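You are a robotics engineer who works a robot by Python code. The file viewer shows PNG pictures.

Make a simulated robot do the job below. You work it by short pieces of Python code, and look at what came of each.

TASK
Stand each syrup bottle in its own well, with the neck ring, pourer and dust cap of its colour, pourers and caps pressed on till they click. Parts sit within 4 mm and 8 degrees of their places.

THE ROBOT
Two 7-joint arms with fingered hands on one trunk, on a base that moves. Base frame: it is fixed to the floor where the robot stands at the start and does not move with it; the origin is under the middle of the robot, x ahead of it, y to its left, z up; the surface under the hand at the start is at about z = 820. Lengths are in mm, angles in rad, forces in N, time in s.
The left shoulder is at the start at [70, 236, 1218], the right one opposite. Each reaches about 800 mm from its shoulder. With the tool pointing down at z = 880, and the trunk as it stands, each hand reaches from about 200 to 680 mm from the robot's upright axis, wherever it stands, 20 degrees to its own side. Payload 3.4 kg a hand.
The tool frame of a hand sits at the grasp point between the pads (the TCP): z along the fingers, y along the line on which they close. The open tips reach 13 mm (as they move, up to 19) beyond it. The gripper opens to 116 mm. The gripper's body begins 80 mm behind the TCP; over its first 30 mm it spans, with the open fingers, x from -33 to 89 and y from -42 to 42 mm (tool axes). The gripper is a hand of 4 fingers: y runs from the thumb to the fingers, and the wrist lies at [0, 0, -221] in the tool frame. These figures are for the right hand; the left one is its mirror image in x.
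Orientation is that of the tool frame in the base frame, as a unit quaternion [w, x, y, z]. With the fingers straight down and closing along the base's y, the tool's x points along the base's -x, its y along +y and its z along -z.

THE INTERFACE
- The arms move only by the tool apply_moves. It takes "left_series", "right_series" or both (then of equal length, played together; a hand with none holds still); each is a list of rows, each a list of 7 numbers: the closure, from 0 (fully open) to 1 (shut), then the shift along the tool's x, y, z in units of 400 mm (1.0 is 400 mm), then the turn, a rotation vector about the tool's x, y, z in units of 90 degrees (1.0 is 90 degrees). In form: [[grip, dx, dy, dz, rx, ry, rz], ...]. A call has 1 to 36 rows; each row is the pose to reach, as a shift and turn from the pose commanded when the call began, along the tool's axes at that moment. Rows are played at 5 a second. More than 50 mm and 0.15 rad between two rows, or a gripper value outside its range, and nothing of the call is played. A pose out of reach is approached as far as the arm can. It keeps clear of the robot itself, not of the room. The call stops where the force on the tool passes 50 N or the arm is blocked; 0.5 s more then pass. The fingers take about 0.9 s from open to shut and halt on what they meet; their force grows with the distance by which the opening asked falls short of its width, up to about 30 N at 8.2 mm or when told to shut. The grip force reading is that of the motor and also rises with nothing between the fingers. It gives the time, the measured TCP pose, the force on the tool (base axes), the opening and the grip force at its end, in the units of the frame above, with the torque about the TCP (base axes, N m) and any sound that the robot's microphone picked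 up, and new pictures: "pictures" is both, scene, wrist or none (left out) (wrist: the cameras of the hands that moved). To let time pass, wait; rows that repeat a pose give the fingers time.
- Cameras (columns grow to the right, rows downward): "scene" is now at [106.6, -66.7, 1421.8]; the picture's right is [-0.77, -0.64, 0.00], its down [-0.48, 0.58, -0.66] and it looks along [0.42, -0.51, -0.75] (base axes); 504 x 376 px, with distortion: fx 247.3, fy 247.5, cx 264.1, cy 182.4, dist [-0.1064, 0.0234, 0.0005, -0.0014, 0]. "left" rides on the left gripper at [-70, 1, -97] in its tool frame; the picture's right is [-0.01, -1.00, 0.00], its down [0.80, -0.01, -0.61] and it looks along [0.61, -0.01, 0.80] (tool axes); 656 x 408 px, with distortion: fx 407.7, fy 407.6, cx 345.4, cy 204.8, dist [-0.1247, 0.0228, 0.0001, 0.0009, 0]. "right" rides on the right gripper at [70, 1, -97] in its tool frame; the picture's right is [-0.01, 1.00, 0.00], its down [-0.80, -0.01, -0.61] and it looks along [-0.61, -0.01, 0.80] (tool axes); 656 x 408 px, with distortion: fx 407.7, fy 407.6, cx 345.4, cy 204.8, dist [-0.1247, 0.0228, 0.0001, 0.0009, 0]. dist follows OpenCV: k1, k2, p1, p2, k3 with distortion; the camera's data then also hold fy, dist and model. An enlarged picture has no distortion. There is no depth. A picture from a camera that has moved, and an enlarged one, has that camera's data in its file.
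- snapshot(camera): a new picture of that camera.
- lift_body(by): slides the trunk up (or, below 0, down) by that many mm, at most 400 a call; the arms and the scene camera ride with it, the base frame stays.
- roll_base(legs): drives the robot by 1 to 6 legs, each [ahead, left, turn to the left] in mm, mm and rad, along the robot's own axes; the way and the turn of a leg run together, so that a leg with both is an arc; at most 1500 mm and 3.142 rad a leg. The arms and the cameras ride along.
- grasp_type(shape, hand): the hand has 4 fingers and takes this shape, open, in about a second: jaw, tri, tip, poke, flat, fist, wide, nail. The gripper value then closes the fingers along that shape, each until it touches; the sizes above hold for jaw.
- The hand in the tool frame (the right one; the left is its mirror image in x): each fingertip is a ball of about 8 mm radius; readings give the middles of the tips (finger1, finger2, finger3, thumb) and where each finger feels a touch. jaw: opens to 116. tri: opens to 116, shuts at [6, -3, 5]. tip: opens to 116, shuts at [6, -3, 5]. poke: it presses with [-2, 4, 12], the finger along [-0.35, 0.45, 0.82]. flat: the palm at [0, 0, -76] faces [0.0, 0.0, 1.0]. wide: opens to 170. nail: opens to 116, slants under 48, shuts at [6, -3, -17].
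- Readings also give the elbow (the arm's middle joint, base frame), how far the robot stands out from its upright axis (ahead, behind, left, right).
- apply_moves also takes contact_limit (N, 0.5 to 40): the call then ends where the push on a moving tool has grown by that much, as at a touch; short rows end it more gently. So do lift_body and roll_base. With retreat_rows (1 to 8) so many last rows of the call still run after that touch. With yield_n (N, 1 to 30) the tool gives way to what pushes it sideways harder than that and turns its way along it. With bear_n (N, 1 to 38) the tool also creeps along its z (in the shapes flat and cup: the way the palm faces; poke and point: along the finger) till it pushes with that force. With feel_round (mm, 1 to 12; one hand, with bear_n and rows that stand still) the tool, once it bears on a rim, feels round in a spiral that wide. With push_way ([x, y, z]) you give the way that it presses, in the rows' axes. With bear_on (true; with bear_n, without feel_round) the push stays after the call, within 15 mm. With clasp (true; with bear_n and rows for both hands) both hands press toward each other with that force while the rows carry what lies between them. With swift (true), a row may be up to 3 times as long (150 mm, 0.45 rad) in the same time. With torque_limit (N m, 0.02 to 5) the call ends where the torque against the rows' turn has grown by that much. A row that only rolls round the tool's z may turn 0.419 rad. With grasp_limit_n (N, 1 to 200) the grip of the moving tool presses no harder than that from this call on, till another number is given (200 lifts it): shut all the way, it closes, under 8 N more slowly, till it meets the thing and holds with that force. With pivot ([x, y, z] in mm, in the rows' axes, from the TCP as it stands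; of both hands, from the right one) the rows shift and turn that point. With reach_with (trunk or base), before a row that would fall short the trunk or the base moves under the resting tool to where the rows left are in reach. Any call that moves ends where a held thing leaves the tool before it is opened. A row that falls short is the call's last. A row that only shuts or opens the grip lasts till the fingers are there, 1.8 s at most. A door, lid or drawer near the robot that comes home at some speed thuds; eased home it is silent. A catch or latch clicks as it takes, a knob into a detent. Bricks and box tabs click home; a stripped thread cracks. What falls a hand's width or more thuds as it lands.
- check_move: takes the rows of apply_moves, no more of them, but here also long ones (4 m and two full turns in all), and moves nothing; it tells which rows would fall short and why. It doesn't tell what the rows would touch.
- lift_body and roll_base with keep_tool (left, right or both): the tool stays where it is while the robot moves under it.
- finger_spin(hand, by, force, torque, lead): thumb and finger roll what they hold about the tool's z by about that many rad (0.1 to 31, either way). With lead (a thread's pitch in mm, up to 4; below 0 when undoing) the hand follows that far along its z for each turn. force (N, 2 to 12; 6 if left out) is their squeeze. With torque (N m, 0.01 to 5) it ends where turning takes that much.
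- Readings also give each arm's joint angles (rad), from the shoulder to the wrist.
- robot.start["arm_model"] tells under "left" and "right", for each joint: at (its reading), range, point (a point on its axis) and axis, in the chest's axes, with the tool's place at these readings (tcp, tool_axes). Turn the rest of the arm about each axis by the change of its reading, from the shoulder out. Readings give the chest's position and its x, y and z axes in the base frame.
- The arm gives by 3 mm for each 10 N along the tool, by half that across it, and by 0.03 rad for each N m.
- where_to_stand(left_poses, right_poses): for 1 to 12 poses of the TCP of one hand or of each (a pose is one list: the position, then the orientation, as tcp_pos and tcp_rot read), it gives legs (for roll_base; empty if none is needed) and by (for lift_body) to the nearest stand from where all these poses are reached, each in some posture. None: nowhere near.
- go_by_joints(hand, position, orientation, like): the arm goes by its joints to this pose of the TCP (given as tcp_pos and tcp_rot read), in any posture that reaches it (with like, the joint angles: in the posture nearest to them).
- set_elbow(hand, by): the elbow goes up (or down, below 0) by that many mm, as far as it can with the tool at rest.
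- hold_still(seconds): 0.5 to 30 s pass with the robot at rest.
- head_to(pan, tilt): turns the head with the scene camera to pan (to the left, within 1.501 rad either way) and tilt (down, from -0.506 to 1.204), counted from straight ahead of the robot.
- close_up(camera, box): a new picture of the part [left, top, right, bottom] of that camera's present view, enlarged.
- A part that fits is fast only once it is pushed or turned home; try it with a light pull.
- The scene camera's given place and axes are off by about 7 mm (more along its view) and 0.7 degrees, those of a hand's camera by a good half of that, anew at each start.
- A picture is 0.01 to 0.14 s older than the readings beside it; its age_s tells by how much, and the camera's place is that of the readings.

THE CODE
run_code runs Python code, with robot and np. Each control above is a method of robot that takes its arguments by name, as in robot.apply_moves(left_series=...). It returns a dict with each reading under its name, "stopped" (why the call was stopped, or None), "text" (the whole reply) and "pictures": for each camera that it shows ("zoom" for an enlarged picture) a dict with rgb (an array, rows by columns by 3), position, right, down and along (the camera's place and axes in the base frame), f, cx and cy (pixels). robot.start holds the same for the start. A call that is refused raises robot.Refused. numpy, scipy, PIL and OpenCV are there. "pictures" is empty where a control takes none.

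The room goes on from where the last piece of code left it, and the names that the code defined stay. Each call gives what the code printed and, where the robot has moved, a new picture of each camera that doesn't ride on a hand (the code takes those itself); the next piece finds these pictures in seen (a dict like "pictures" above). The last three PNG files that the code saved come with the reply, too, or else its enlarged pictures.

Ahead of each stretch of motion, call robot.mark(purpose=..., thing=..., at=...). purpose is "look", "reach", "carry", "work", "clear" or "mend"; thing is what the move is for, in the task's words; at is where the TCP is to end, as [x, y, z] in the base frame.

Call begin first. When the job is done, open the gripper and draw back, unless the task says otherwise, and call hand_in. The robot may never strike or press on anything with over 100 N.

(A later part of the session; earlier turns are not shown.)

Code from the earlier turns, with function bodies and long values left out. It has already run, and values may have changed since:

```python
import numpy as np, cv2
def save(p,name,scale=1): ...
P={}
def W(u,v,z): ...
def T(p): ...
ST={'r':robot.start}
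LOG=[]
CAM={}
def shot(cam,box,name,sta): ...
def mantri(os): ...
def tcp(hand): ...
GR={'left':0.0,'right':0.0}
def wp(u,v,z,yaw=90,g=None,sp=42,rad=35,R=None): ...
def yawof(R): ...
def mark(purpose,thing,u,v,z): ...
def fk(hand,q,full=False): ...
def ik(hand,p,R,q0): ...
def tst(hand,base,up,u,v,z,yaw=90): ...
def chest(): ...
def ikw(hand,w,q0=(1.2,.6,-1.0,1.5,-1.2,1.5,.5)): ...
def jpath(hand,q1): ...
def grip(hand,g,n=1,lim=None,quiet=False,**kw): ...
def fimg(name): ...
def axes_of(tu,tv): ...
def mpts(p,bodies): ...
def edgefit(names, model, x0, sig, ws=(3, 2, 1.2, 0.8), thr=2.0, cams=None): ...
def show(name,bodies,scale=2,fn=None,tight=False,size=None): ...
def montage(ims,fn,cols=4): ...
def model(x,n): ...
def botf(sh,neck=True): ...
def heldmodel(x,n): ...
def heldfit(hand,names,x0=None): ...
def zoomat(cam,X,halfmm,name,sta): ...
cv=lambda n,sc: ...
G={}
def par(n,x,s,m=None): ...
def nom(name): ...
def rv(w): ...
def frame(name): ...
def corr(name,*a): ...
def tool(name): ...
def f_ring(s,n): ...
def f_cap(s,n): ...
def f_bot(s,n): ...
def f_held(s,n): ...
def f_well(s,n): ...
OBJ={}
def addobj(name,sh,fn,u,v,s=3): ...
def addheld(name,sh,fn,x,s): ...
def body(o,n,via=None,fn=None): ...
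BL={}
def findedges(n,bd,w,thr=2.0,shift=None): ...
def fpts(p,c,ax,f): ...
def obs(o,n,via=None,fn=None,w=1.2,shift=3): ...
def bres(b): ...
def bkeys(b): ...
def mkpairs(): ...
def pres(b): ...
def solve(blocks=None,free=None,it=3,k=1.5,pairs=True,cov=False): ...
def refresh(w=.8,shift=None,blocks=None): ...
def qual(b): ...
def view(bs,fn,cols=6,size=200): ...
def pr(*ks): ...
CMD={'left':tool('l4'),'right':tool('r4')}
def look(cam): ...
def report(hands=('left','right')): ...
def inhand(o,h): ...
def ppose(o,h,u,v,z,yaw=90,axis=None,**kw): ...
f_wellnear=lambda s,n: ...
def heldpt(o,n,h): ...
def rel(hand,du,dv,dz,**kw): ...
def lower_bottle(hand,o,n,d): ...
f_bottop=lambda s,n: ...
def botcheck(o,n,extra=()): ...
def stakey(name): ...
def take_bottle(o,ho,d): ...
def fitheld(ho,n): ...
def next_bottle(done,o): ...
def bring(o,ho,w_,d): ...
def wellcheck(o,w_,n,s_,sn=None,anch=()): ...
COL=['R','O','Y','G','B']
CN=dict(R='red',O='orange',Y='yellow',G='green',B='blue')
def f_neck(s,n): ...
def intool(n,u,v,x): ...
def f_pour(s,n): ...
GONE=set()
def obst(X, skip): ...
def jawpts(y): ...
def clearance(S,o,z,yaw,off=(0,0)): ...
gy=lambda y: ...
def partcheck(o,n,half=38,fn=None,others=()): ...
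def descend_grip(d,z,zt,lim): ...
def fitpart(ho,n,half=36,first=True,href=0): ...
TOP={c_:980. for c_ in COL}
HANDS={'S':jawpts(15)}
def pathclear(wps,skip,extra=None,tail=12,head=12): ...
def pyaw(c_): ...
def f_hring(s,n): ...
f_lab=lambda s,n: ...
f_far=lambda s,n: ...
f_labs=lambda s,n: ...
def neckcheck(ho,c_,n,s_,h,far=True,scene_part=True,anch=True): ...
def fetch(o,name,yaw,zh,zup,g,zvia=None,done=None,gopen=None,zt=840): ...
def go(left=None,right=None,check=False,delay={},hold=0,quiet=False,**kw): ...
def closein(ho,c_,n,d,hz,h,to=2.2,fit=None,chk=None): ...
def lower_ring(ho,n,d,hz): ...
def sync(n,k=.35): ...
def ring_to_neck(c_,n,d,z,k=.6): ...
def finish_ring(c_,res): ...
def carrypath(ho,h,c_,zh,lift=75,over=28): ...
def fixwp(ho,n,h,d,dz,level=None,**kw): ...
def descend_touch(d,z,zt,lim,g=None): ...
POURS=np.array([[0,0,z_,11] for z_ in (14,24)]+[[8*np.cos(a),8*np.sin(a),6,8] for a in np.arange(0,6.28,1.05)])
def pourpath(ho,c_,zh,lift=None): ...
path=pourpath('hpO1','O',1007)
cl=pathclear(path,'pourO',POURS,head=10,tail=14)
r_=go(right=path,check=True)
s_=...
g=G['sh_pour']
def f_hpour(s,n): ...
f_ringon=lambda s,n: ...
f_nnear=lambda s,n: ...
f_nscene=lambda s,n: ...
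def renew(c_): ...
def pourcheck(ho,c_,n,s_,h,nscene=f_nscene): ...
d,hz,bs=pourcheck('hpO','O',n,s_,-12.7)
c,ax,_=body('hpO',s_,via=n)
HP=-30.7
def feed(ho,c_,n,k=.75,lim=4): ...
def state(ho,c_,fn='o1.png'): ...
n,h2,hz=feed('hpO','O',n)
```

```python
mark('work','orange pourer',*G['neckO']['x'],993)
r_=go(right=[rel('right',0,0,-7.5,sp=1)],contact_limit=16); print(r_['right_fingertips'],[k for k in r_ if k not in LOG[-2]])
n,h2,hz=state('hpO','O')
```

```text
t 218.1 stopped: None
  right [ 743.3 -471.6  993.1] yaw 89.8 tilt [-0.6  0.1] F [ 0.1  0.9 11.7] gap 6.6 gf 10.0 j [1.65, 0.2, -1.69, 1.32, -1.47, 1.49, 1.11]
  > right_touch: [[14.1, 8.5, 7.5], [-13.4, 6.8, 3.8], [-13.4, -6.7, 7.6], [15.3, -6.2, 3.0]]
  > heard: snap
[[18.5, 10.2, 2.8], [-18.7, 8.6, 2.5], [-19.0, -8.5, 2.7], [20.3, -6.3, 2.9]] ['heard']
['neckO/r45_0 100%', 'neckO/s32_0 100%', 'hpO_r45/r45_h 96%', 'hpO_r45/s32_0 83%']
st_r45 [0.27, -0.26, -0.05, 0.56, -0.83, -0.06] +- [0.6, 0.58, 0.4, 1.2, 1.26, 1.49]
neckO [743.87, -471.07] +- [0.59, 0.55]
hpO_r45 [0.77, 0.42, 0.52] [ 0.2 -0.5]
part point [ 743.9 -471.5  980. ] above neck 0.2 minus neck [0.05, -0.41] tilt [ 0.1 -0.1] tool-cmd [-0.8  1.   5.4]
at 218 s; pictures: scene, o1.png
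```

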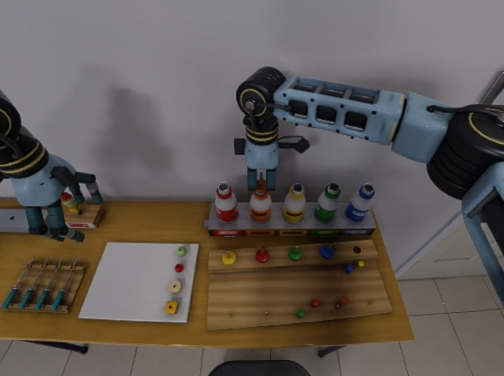

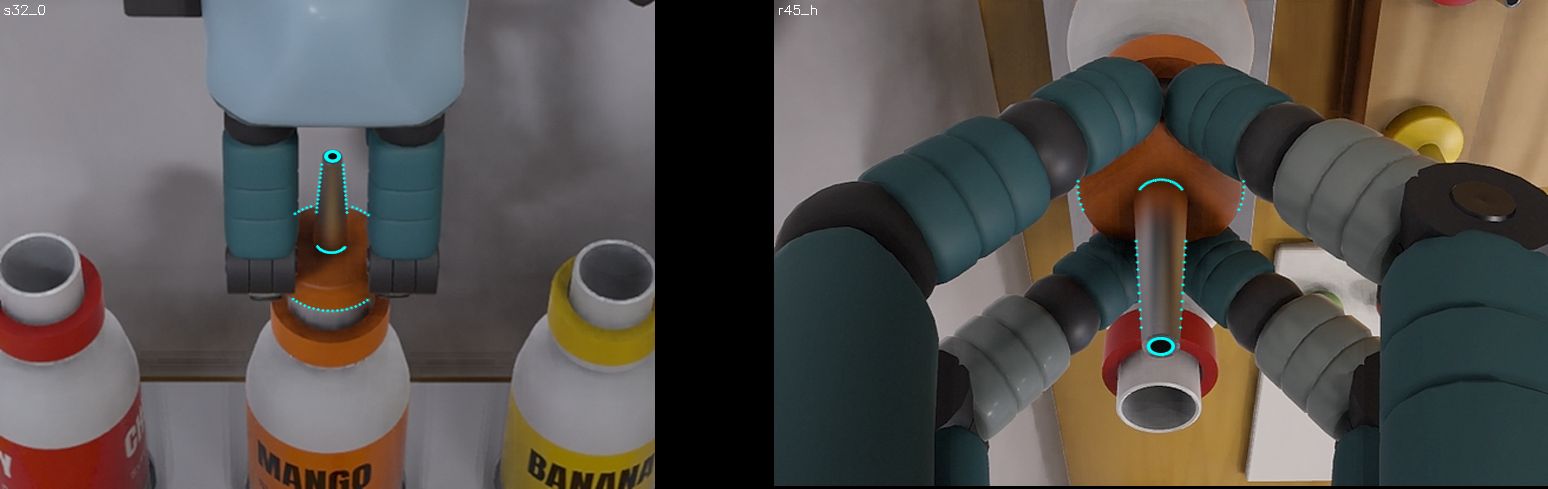

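```python
f_labonly=lambda s,n:[('c',s[7],s[5],-70,70),('c',s[6],s[5],-45,45)]
def rise(c_,s_):
    # height of the bottle's label above its resting place, from the scene camera
    nk='neck'+c_; x=G[nk]['x']; nm_=s_+'_b'; zoomat('scene',W(*x,925),60,nm_,s_); o='tmp'; par(o,[x[0],x[1],G['sh_neck']['x'][0],0,0],[.3,.6,10,1e-4,1e-4]); OBJ[o]=dict(sh='sh_neck',fn=f_ringon,kind='free')
    b=dict(o=o,n=nm_,via=None,fn=None,E=findedges(nm_,body(o,nm_),1,shift=5)); solve([b],free=[o],it=2); refresh(.6,blocks=[b]); solve([b],free=[o],it=1)
    return G[o]['x'][2]-G['sh_neck']['x'][0],qual(b)
def pull(c_,up=4.):
    n=look('right'); z=tool(n)[0][2]; dz=max(0,z-CMD['right'][0][2]); r0=rise(c_,look('scene'))
    r_=go(right=[rel('right',0,0,dz+up,sp=3)],quiet=True); r1=rise(c_,look('scene'))
    print('pull: bottle rose by %.1f mm'%(r1[0]-r0[0]),r0,r1,'F',T(r_['right_force']),'heard',r_.get('heard'),'touches',len(r_.get('right_touch',[]))); return r1[0]-r0[0]
up=pull('O')
```

```text
pull: bottle rose by 4.1 mm (np.float64(-0.2102913767591872), 'tmp/s33_b 100%') (np.float64(3.923299280069159), 'tmp/s34_b 100%') F [ 0.1  0.3 -0.4] heard None touches 4
at 219 s; pictures: scene, 382_zoom.png, 385_zoom.png
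```

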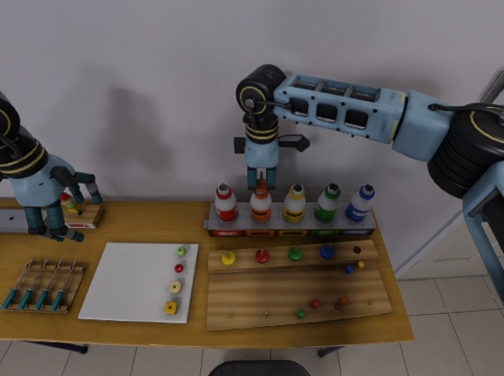

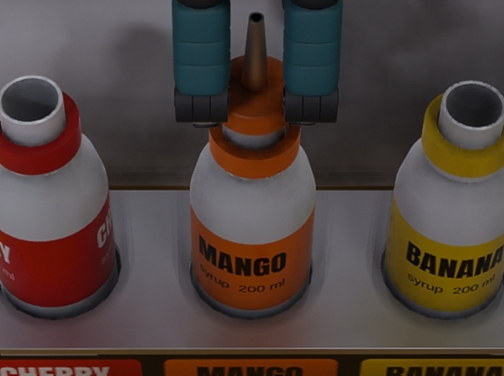

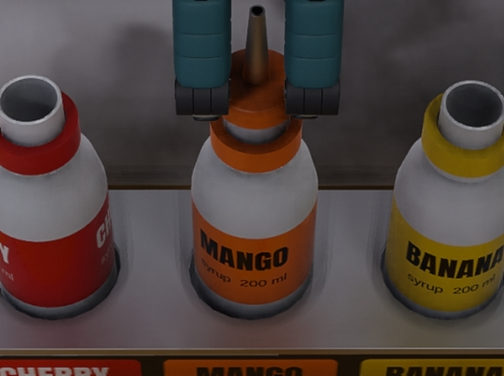

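```python
def setback(up): go(right=[rel('right',0,0,-(up+.3),sp=2.5)],quiet=True)
def fetch_pourer(c_,done):
    HANDS['S']=jawpts(22); t=T(CMD['right'][0]); x=G['pour'+c_]['x']
    path=[wp(t[0],t[1],1068,R=CMD['right'][1],sp=28,rad=25),wp(x[0]+12,x[1]+.2*(t[1]-x[1]),1040,93.6,rad=40),wp(x[0],x[1],940,93.6,rad=20),wp(x[0],x[1],890,93.6,sp=20)]
    cl=pathclear(path,'pour'+c_,head=30,tail=0); print(cl); r_=go(right=path,check=True)
    if cl[0]<6 or 'every row' not in r_['text']: print('NOT MOVED'); return None
    mark('clear',done,t[0],t[1],1060); grip('right',gy(23),quiet=True)
    mark('reach',CN[c_]+' pourer',x[0],x[1],861); go(right=path); n=look('right'); d,z,bs=partcheck('pour'+c_,n,half=45); save(P[n],'o2.png',1.2); return n,d,z
setback(up); TOP['O']=1028.5
res=fetch_pourer('R','orange pourer')
```

```text
(11.7, 'botO', array([ 745.2, -471.7, 1030.4]))
12 rows; every row is in reach
t 224.0 stopped: None
  right [ 634.5 -474.5  891. ] yaw 93.6 tilt [-0.1 -0.4] F [-0.3  0.4 -0.4] gap 30.8 gf 0.1 j [1.51, 0.32, -1.83, 1.78, -1.7, 1.31, 1.42]
['pourR/r47_0 96%']
st_r47 [-0.35, -0.1, 0.65, 0.08, 0.32, 0.04] +- [0.31, 0.36, 0.4, 1.41, 1.38, 1.49]
tool [ 634.3 -475.   889.2] minus part [0.2 0.3] tool-cmd [ 0.2  0.3 -0.8] tilt [ 0.  -0.4]
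at 224 s; pictures: scene, o2.png
```

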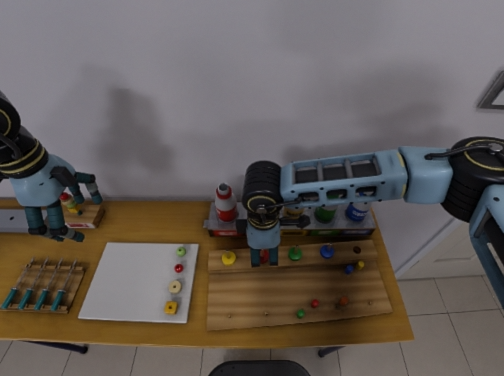

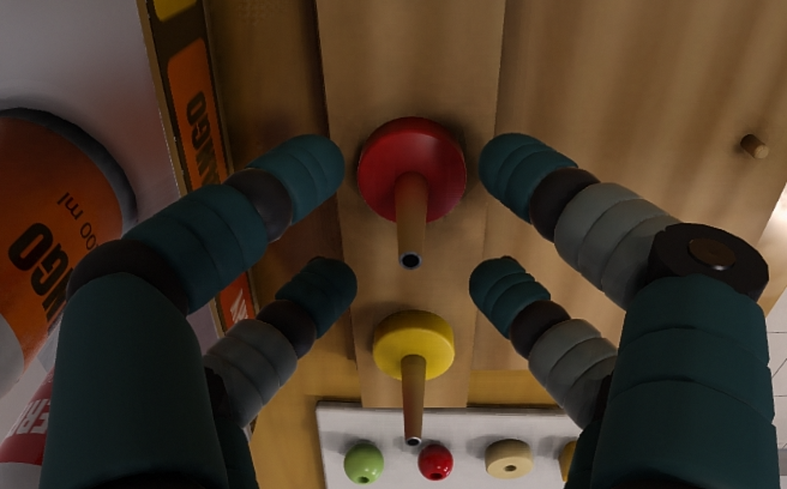

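```python
def pourer_to_neck(c_,n,d,z):
    r_=descend_touch(d*.5,z,860.3,10,g=gy(22))
    if len(r_.get('right_touch',[]))<4 or not 3<r_['right_finger_gap']<13: print('GRIP ODD'); n=look('right'); save(P[n],'o1.png',1.5); return None
    ho='hp'+c_; addheld(ho,'sh_pour',f_hpour,[.6,.6,.8,0,0],[1,1,1.5,.02,.02]); HANDS['S']=jawpts(9); GONE.add('pour'+c_)
    path=pourpath(ho,c_,1005,lift=34); cl=pathclear(path,'pour'+c_,POURS,head=40,tail=14); print(cl); r_=go(right=path,check=True)
    if cl[0]<4 or 'every row' not in r_['text']: print('NOT MOVED'); return None
    mark('carry',CN[c_]+' pourer',*G['neck'+c_]['x'],994); r_=go(right=path)
    n=look('right'); s_=look('scene'); d,hz,bs=pourcheck(ho,c_,n,s_,HP); view(bs,'o1.png',4,330); return n,d,hz
res=pourer_to_neck('R',*res)
```

```text
t 226.3 stopped: stopped in row 8 (right hand): the force on the tool changed by as much as was asked; the commanded pose now lies on the row's line, as far along as the tool got
  right [ 632.7 -474.4  861.6] yaw 93.6 tilt [ 0.  -0.4] F [-0.5 -0.1  0.9] gap 28.6 gf 0.0 j [1.47, 0.3, -1.88, 1.74, -1.74, 1.26, 1.42]
  > right_touch: [[13.4, 22.8, 14.6], -, [-22.6, -22.3, 13.9], [16.4, -24.2, 13.3]]
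  > stopped in row 8 (right hand): the force on the tool changed by as much as was asked; the commanded pose now lies on the row's line, as far along as the tool got
t 227.2 stopped: None
  right [ 633.  -474.4  861.9] yaw 93.7 tilt [ 0.2 -0.4] F [ 1.1 -0.7  2.7] gap 13.3 gf 0.0 j [1.47, 0.3, -1.88, 1.74, -1.74, 1.25, 1.42]
  > right_mean force: [0.33, -0.1, 1.82]
  > right_touch: [[12.0, 10.6, 8.9], -, [-19.9, -15.0, 12.4], -]
tips [[18.9, 13.4, 4.8], [-19.6, 22.8, 3.7], [-19.4, -14.6, 5.5], [17.9, -12.4, 4.9]]
GRIP ODD
at 227 s; pictures: scene, o1.png
```

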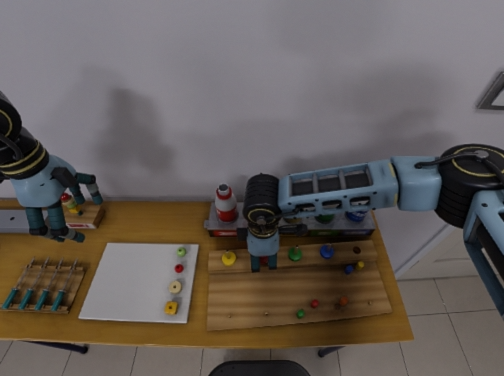

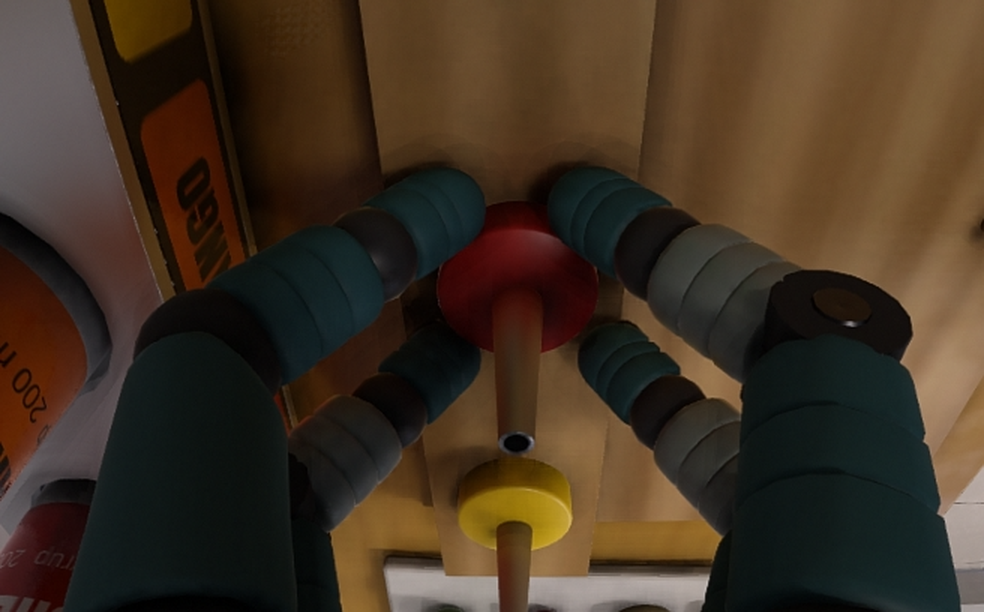

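```python
mark('mend','red pourer',*G['pourR']['x'],862)
GR['right']=gy(20)
go(right=[rel('right',.5,0,1.0,g=gy(20),sp=1)],hold=1)
r_=grip('right',1,lim=10); n=look('right'); print(T(tool(n)[0])); save(P[n],'o1.png',1.5)
```

```text
t 229.0 stopped: None
  right [ 633.8 -476.9  863.1] yaw 93.7 tilt [-0.2 -0.3] F [ 0.1  0.8 -0.2] gap 26.2 gf 0.1 j [1.47, 0.3, -1.88, 1.74, -1.74, 1.26, 1.42]
t 230.4 stopped: None
  right [ 633.8 -477.   863.4] yaw 93.7 tilt [-0.2 -0.3] F [-0.3  0.1  0.7] gap 6.3 gf 10.0 j [1.47, 0.3, -1.88, 1.74, -1.74, 1.26, 1.42]
  > right_mean force: [-0.18, -0.1, 0.32]
  > right_touch: [[13.0, 5.1, 5.3], [-13.5, 7.7, 4.9], [-14.5, -9.8, 5.6], [12.7, -7.8, 4.7]]
tips [[19.8, 8.0, 4.8], [-19.1, 13.1, 4.3], [-18.6, -15.7, 5.6], [18.6, -11.4, 5.2]]
[ 635.  -474.9  864.4]
at 230 s; pictures: scene, o1.png
```

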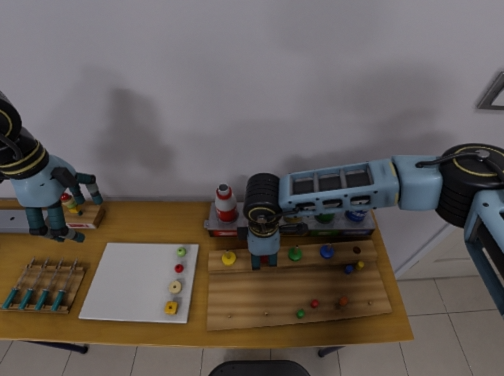

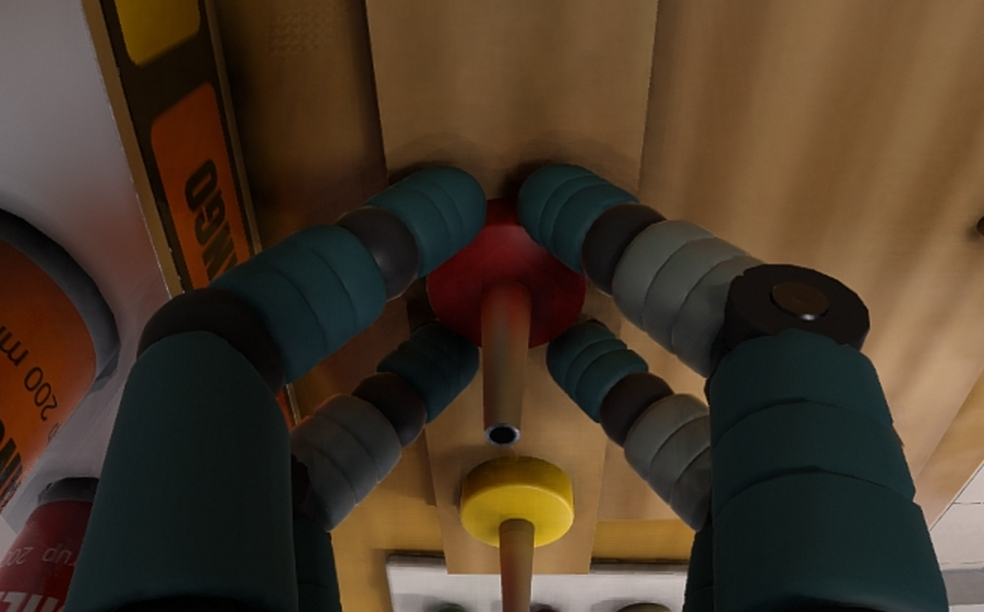

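```python
def carry_pourer(c_,z0=.8,lift=34):
    ho='hp'+c_; addheld(ho,'sh_pour',f_hpour,[.6,.2,z0,0,0],[1,1.3,1.5,.02,.02]); HANDS['S']=jawpts(9); GONE.add('pour'+c_)
    path=pourpath(ho,c_,1005,lift=lift); cl=pathclear(path,'pour'+c_,POURS,head=40 if lift else 5,tail=14); print(cl); r_=go(right=path,check=True)
    if cl[0]<4 or 'every row' not in r_['text']: print('NOT MOVED'); return None
    mark('carry',CN[c_]+' pourer',*G['neck'+c_]['x'],994); r_=go(right=path)
    n=look('right'); s_=look('scene'); d,hz,bs=pourcheck(ho,c_,n,s_,HP); view(bs,'o1.png',4,330); return n,d,hz
mark('carry','red pourer',*G['neckR']['x'],994)
r_=go(right=[rel('right',0,0,34,sp=12)]); print(r_['right_fingertips'])
n=look('right'); addheld('hpR0','sh_pour',f_hpour,[.6,-1,3,0,0],[1,1.5,1.5,.01,.02]); fitpart('hpR0',n,half=40,href=12); BL.pop(('hpR0',n+'_h')); show(n+'_h',[body('hpR0',n)],1.3,'o2.png')
if len(r_.get('right_touch',[]))==4 and '-' not in str(r_['right_touch']).replace('-1','').replace('-2','').replace('-3','').replace('-4','').replace('-5','').replace('-6','').replace('-7','').replace('-8','').replace('-9','').replace('-0','') and r_['right_finger_force']>5:
    res=carry_pourer('R',z0=float(np.clip(G['hpR0']['x'][2],1,3.5)),lift=None)
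```

```text
t 231.8 stopped: None
  right [ 632.  -475.7  896.6] yaw 93.6 tilt [ 0.1 -0.3] F [ 1.1 -0.3  0.6] gap 7.4 gf 6.2 j [1.52, 0.32, -1.83, 1.79, -1.68, 1.31, 1.43]
  > right_touch: [[14.5, 3.5, 3.3], [-13.5, 8.2, 5.1], [-14.3, -10.0, 5.3], [14.0, -5.6, 4.0]]
[[19.1, 5.9, 3.8], [-18.9, 12.0, 4.6], [-19.7, -13.2, 3.2], [18.9, -7.7, 2.8]]
hpR0 [-1.07, -1.42, 1.85] tilt deg [-0.4  1.6] ['hpR0/r51_h 89%']
(15.1, 'botR', array([ 735.1, -391.1, 1030.1]))
11 rows; every row is in reach
t 234.5 stopped: None
  right [ 743.4 -383.5 1019. ] yaw 102.9 tilt [ 0.  -0.3] F [-0.1 -0.3  0.4] gap 5.4 gf 7.2 j [1.66, -0.12, -1.63, 0.98, -1.46, 1.56, 0.87]
  > right_touch: [-, [-13.5, 5.3, 5.9], [-13.8, -10.7, 11.7], -]
['neckR/r52_0 64%', 'neckR/s35_0 96%', 'hpR/r52_h 53%', 'hpR/s35_0 49%']
st_r52 [1.17, -0.69, 5.15, -0.13, 1.59, -0.25] +- [0.48, 0.45, 0.42, 1.21, 1.25, 1.49]
neckR [745.21, -384.95] +- [0.39, 0.36]
hpR [-1.53, 0.27, 3.4] [ 0.1 -0.7]
part point [ 744.3 -383.9  989.9] above neck 10.3 minus neck [-0.95, 1.01] tilt [-0.6  0.3] tool-cmd [-0.1 -0.1  4.4]
at 235 s; pictures: scene, o2.png, o1.png
```

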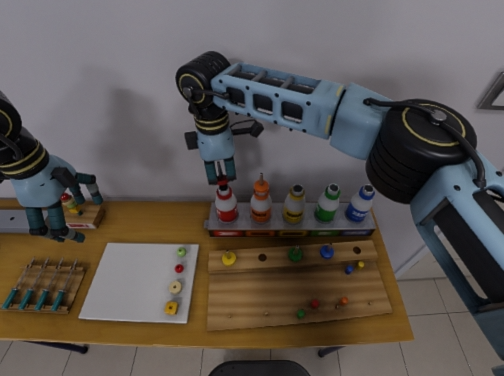

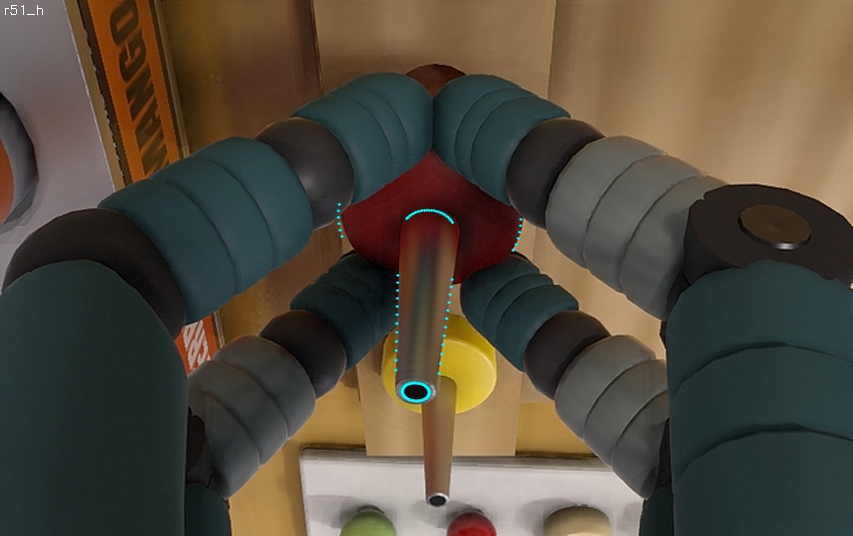

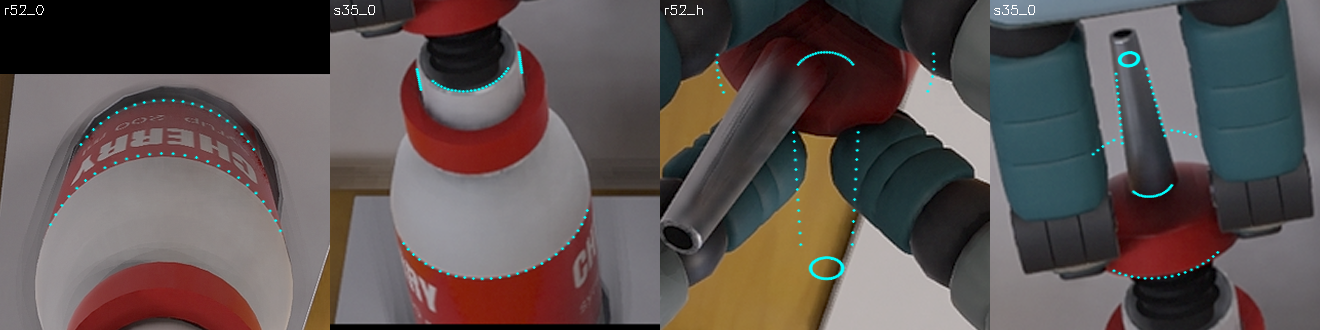

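```python
n='r52'; s_='s35'
for k in [k for k in BL if k[1] in ('r52_0','r52_h','s35_0')]: BL.pop(k)
G['st_r52']['x'][:]=0; G['st_s35']['x'][:]=0; solve(it=1)
print(ST['r']['right_fingertips'],ST['r']['right_touch'])
zoomat('scene',W(744,-385,1005),40,'s35_1','s35')
save(P['r52_h'],'o1.png',1.6); save(P['s35_1'],'o2.png',2)
nl=look('left'); save(P[nl],'o3.png',1.5)
```

```text
[[19.3, 4.9, 3.0], [-18.8, 7.9, 3.1], [-19.6, -11.5, 3.2], [18.9, -6.5, 3.5]] [None, [-13.5, 5.3, 5.9], [-13.8, -10.7, 11.7], None]
at 235 s; pictures: o1.png, o2.png, o3.png
```

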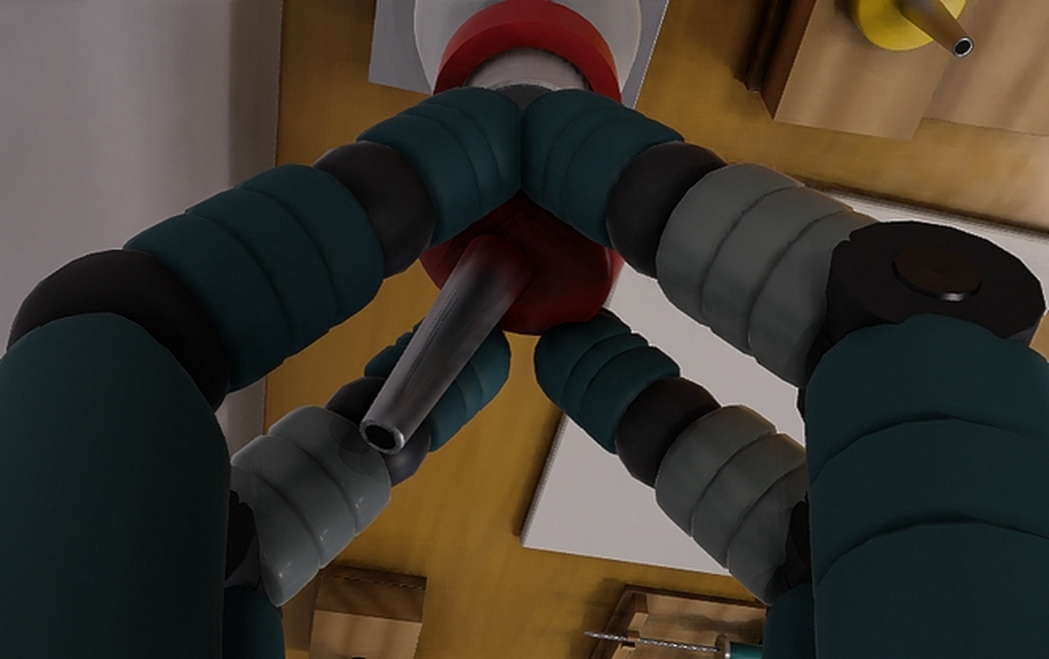

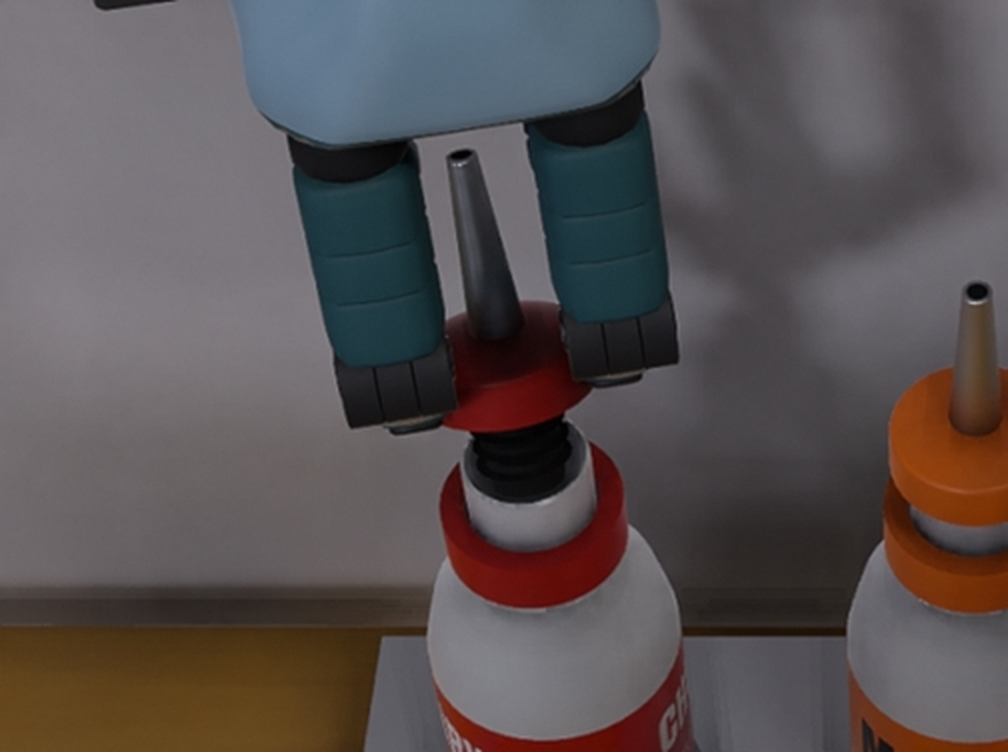

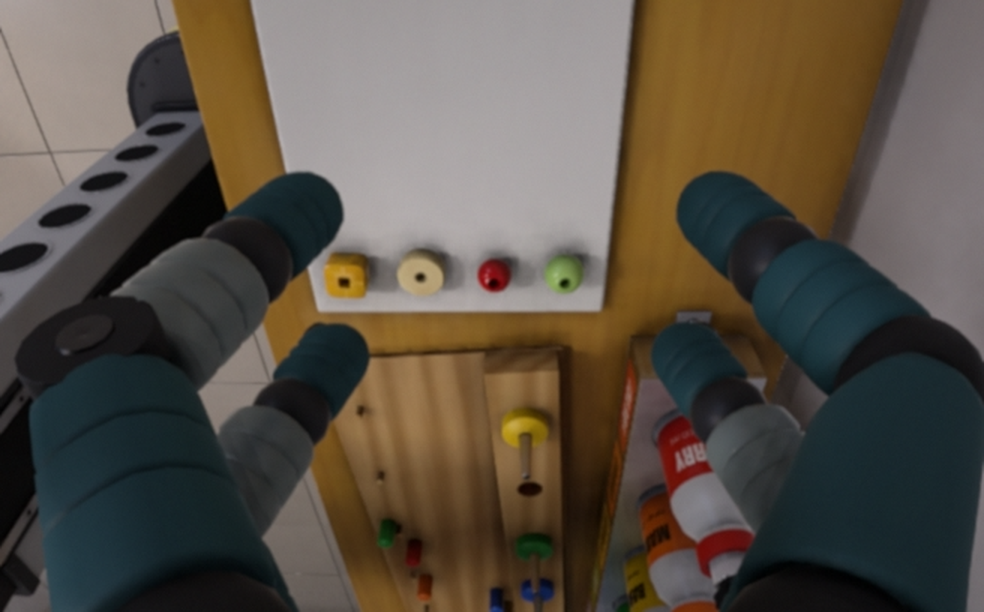

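```python
tip,e=mantri([('r52_h',382,435,1.6),('s35_1',461,155,2)]); foot,e2=mantri([('r52_h',500,260,1.6),('s35_1',497,327,2)]); print(T(tip),e,T(foot),e2,np.linalg.norm(tip-foot))
t,R=tool(n); a=R.T@(tip-foot); a/=np.linalg.norm(a); c=R.T@(tip-t)-35.6*a; tx,ty=a[0]/a[2],a[1]/a[2]
x0=[c[0]-tx*(c[2]-4),c[1]-ty*(c[2]-4),c[2],tx,ty]; print(x0)
def f_hpour2(s,n):
    if CAM[n]=='scene': return [('c',s[3],s[5]-.8,0,360),('s',12,32,s[6],s[7]),('c',-s[2],s[1],-45,45),('c',0,s[4],-60,60)]
    return [('c',s[3],s[5]-.8,0,360),('s',12,32,s[6],s[7]),('c',0,s[4],-60,60)]
addheld('hpR','sh_pour',f_hpour2,x0,[2,2,2,.1,.1])
d,hz,bs=pourcheck('hpR','R',n,s_,HP); view(bs,'o1.png',4,330)
c,ax,_=body('hpR',s_,via=n)
show('s35_1',[(c,ax,[('c',-12.7-L_,r_,-80,80)]) for L_,r_ in ((18,8.5),)]+[body('hpR',s_,via=n)],2,'o2.png')
```

```text
[ 759.4 -379.9 1047. ] [0.6, 0.6] [ 747.5 -384.  1014.5] [0.7, 0.7] 34.887716070858055
[np.float64(-0.17339038360427667), np.float64(-4.483826487262658), np.float64(5.0565327579433195), np.float64(0.03743088340579757), np.float64(0.3855612895915182)]
['neckR/r52_0 87%', 'neckR/s35_0 96%', 'hpR/r52_h 95%', 'hpR/s35_0 88%']
st_r52 [1.04, -0.37, 0.72, 0.11, 0.09, -0.07] +- [0.47, 0.44, 0.37, 1.2, 1.26, 1.49]
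neckR [745.28, -385.01] +- [0.39, 0.36]
hpR [-0.79, -5.01, 5.84] [ 1.8 21.4]
part point [ 738.1 -386.6  985. ] above neck 5.3 minus neck [-7.16, -1.61] tilt [19.2  6.3] tool-cmd [-0.2  0.2  0. ]
at 235 s; pictures: o1.png, o2.png
```

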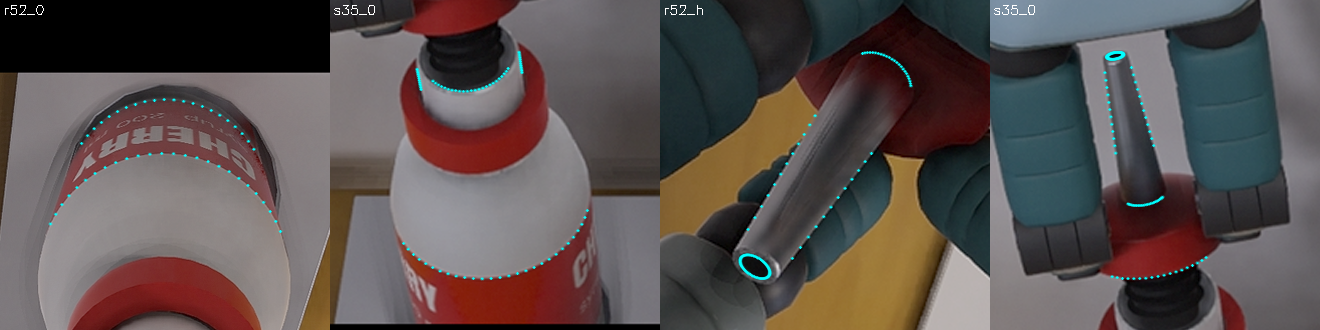

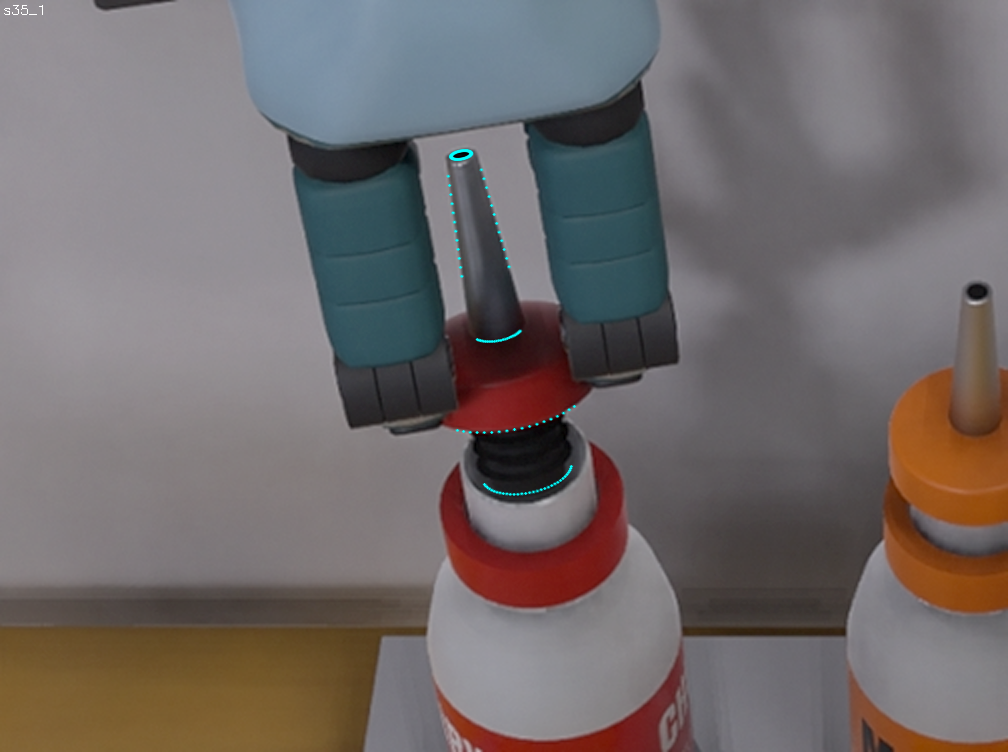

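```python
n2=look('right'); print('change since last picture',np.abs(P[n2]['rgb'].astype(float)-P['r52']['rgb']).mean())
mark('mend','red pourer',*G['neckR']['x'],1000)
path=[fixwp('hpR',n,HP,d,-(hz-2.5),level=1.,sp=25)]
r_=go(right=path,check=True)
if 'every row' in r_['text']:
    go(right=path); print(ST['r']['right_fingertips'])
    n=look('right'); s_=look('scene'); addheld('hpR2','sh_pour',f_hpour2,G['hpR']['x'],[2,2,2,.1,.1])
    c,ax,_=body('hpR2',n); zoomat('right',c+12*ax[2],40,n+'_h',n); zoomat('scene',W(744,-385,1000),44,s_+'_0',s_)
    show(n+'_h',[body('hpR2',n)],1.5,'o1.png'); show(s_+'_0',[body('hpR2',s_,via=n),body('neckR',s_,fn=f_nscene)],2,'o2.png')
```

```text
change since last picture 2.7825128527020566
6 rows; every row is in reach
t 236.2 stopped: None
  right [ 738.6 -385.7 1017.1] yaw 103.2 tilt [18.6  6.1] F [-0.6  0.7 -0.3] gap 5.1 gf 7.4 j [1.71, 0.1, -1.71, 1.51, -1.74, 1.3, 1.23]
  > right_touch: [-, [-14.2, 4.7, 6.9], [-14.0, -10.9, 13.1], -]
[[19.3, 4.9, 3.0], [-18.7, 7.2, 1.8], [-18.9, -9.9, 4.3], [18.9, -6.5, 3.5]]
at 236 s; pictures: scene, o1.png, o2.png
```

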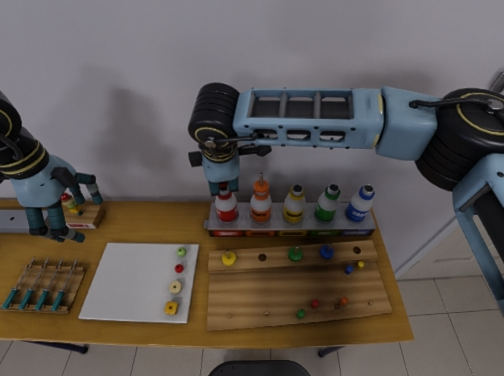

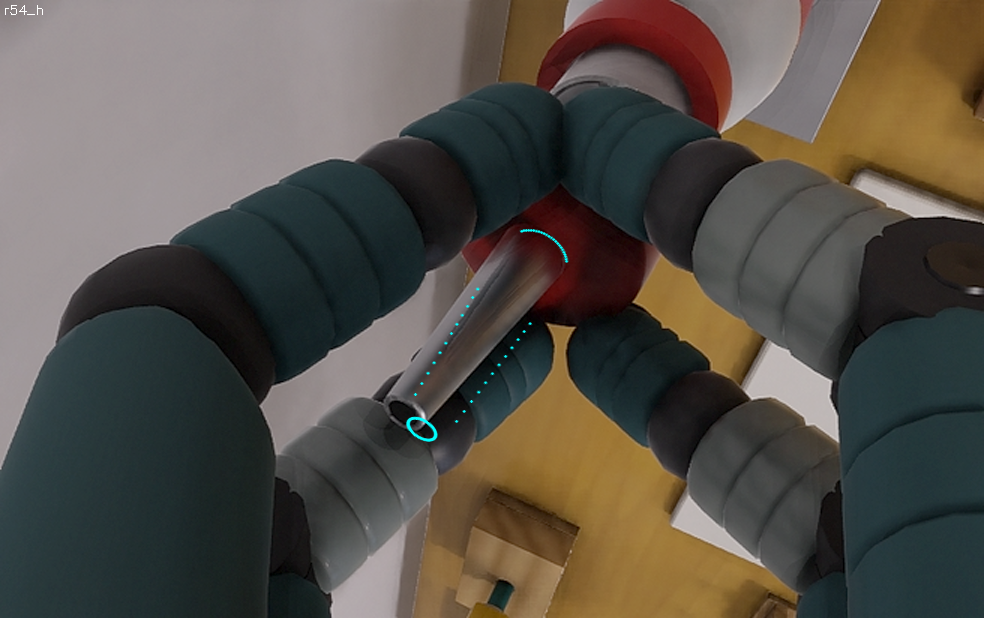

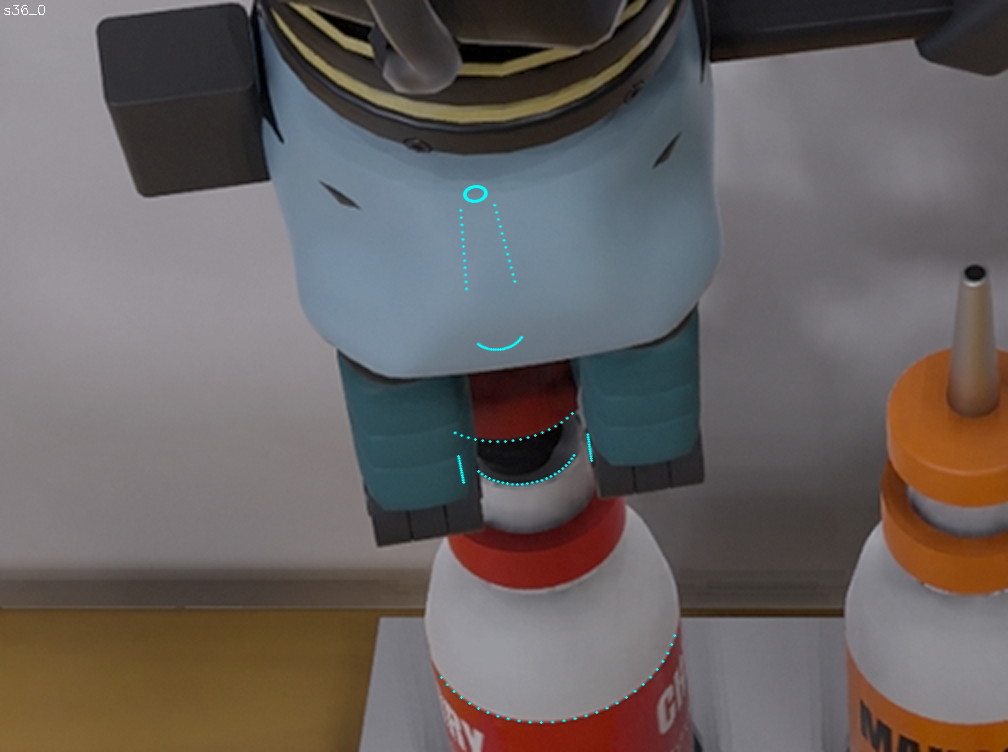

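```python
def f_hpour3(s,n):
    if CAM[n]=='scene': return [('c',-s[2],s[1],-25,35)]
    return [('c',s[3],s[5]-.8,0,360),('s',12,32,s[6],s[7]),('c',0,s[4],-60,60)]
x0=G['hpR']['x'].copy(); x0[4]=np.tan(np.radians(24.5)); x0[1]-=.3; x0[2]+=.5
addheld('hpR2','sh_pour',f_hpour3,x0,[1,1.5,1,.04,.1])
shot('right',[260,0,530,168],n+'_0',n)
d,hz,bs=pourcheck('hpR2','R',n,s_,HP,nscene=lambda s,n:[('c',s[7],s[5],-70,70),('c',0,s[2],-45,45)]); view(bs,'o1.png',4,330)
c,ax,_=body('hpR2',s_,via=n)
show(s_+'_0',[(c,ax,[('c',-12.7-L_,r_,-80,80)]) for L_,r_ in ((17.5,8.3),)]+[body('hpR2',s_,via=n)],2,'o2.png')
```

```text
['neckR/r54_0 93%', 'neckR/s36_0 100%', 'hpR2/r54_h 90%', 'hpR2/s36_0 100%']
st_r54 [0.17, 0.2, -0.36, 0.38, 0.21, 0.01] +- [0.45, 0.41, 0.44, 1.23, 1.24, 1.49]
neckR [745.28, -385.04] +- [0.36, 0.33]
hpR2 [0.0, -5.71, 6.07] [-0.2 24.5]
part point [ 742.8 -383.9  982. ] above neck 2.2 minus neck [-2.44, 1.13] tilt [ 3.5 -1.2] tool-cmd [-1.7  1.2 -0.2]
at 236 s; pictures: o1.png, o2.png
```

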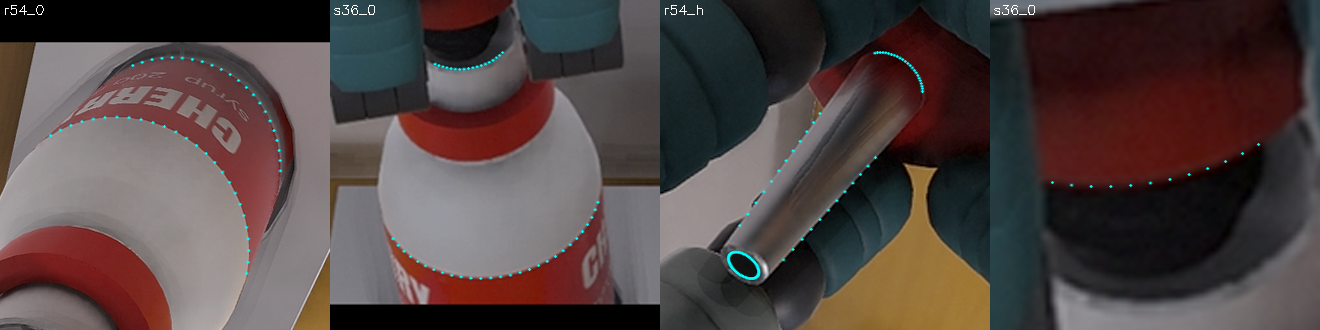

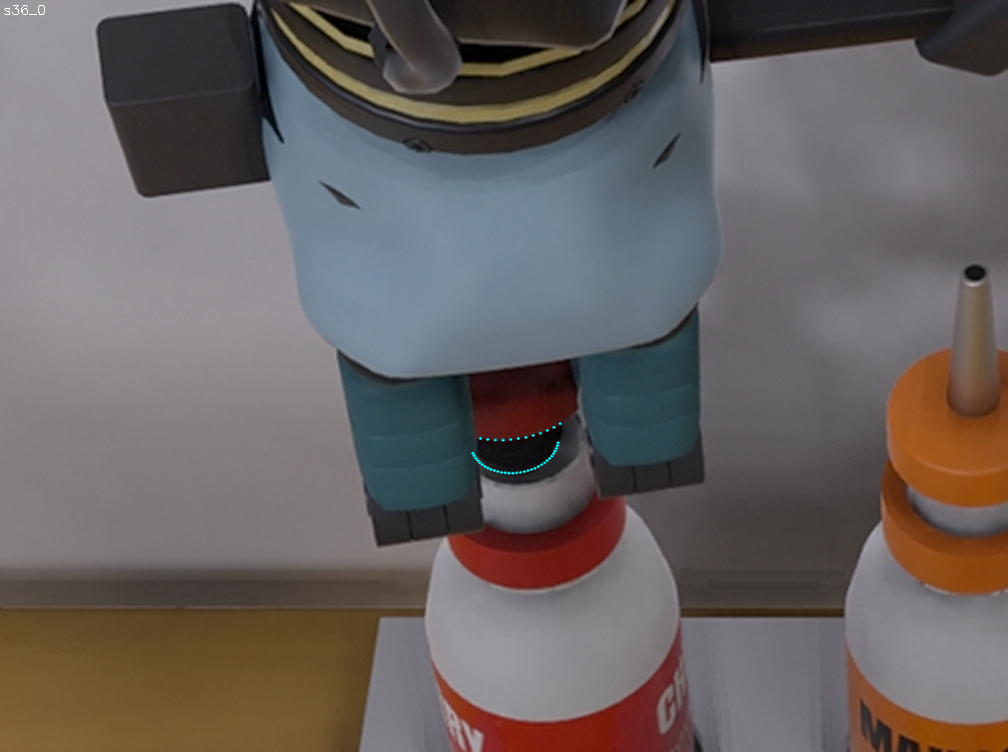

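```python
dd=d*.8
path=[fixwp('hpR2',n,HP,dd,-.7,1.,sp=12,rad=0),fixwp('hpR2',n,HP,dd,-(hz+10),1.,sp=3,rad=0),fixwp('hpR2',n,HP,dd,-(hz+18),1.,sp=2)]
go(right=path,contact_limit=2.5); print(ST['r']['right_fingertips'])
n=look('right'); s_=look('scene'); c,ax,_=body('hpR2',n); zoomat('right',c+12*ax[2],40,n+'_h',n); zoomat('scene',W(744,-385,985),44,s_+'_0',s_)
print(T(heldpt('hpR2',n,-12.7)[0]))
show(n+'_h',[body('hpR2',n)],1.5,'o1.png'); show(s_+'_0',[body('hpR2',s_,via=n),body('neckR',s_,fn=f_ringon)],2,'o2.png')
```

```text
t 239.3 stopped: stopped in row 11 (right hand): the force on the tool changed by as much as was asked; the commanded pose now lies on the row's line, as far along as the tool got
  right [ 738.1 -386.8  998.6] yaw 103.4 tilt [22.1  5. ] F [-0.5  0.4  0.3] gap 3.4 gf 8.6 j [1.7, 0.09, -1.76, 1.55, -1.84, 1.27, 1.3]
  > right_touch: [-, [-14.4, 5.6, 9.1], [-13.7, -11.3, 13.9], -]
  > stopped in row 11 (right hand): the force on the tool changed by as much as was asked; the commanded pose now lies on the row's line, as far along as the tool got
[[18.6, 5.5, 4.2], [-19.5, 6.8, 2.6], [-18.9, -9.9, 4.3], [18.8, -6.8, 3.5]]
[ 744.3 -383.4  980.5]
at 239 s; pictures: scene, o1.png, o2.png
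```

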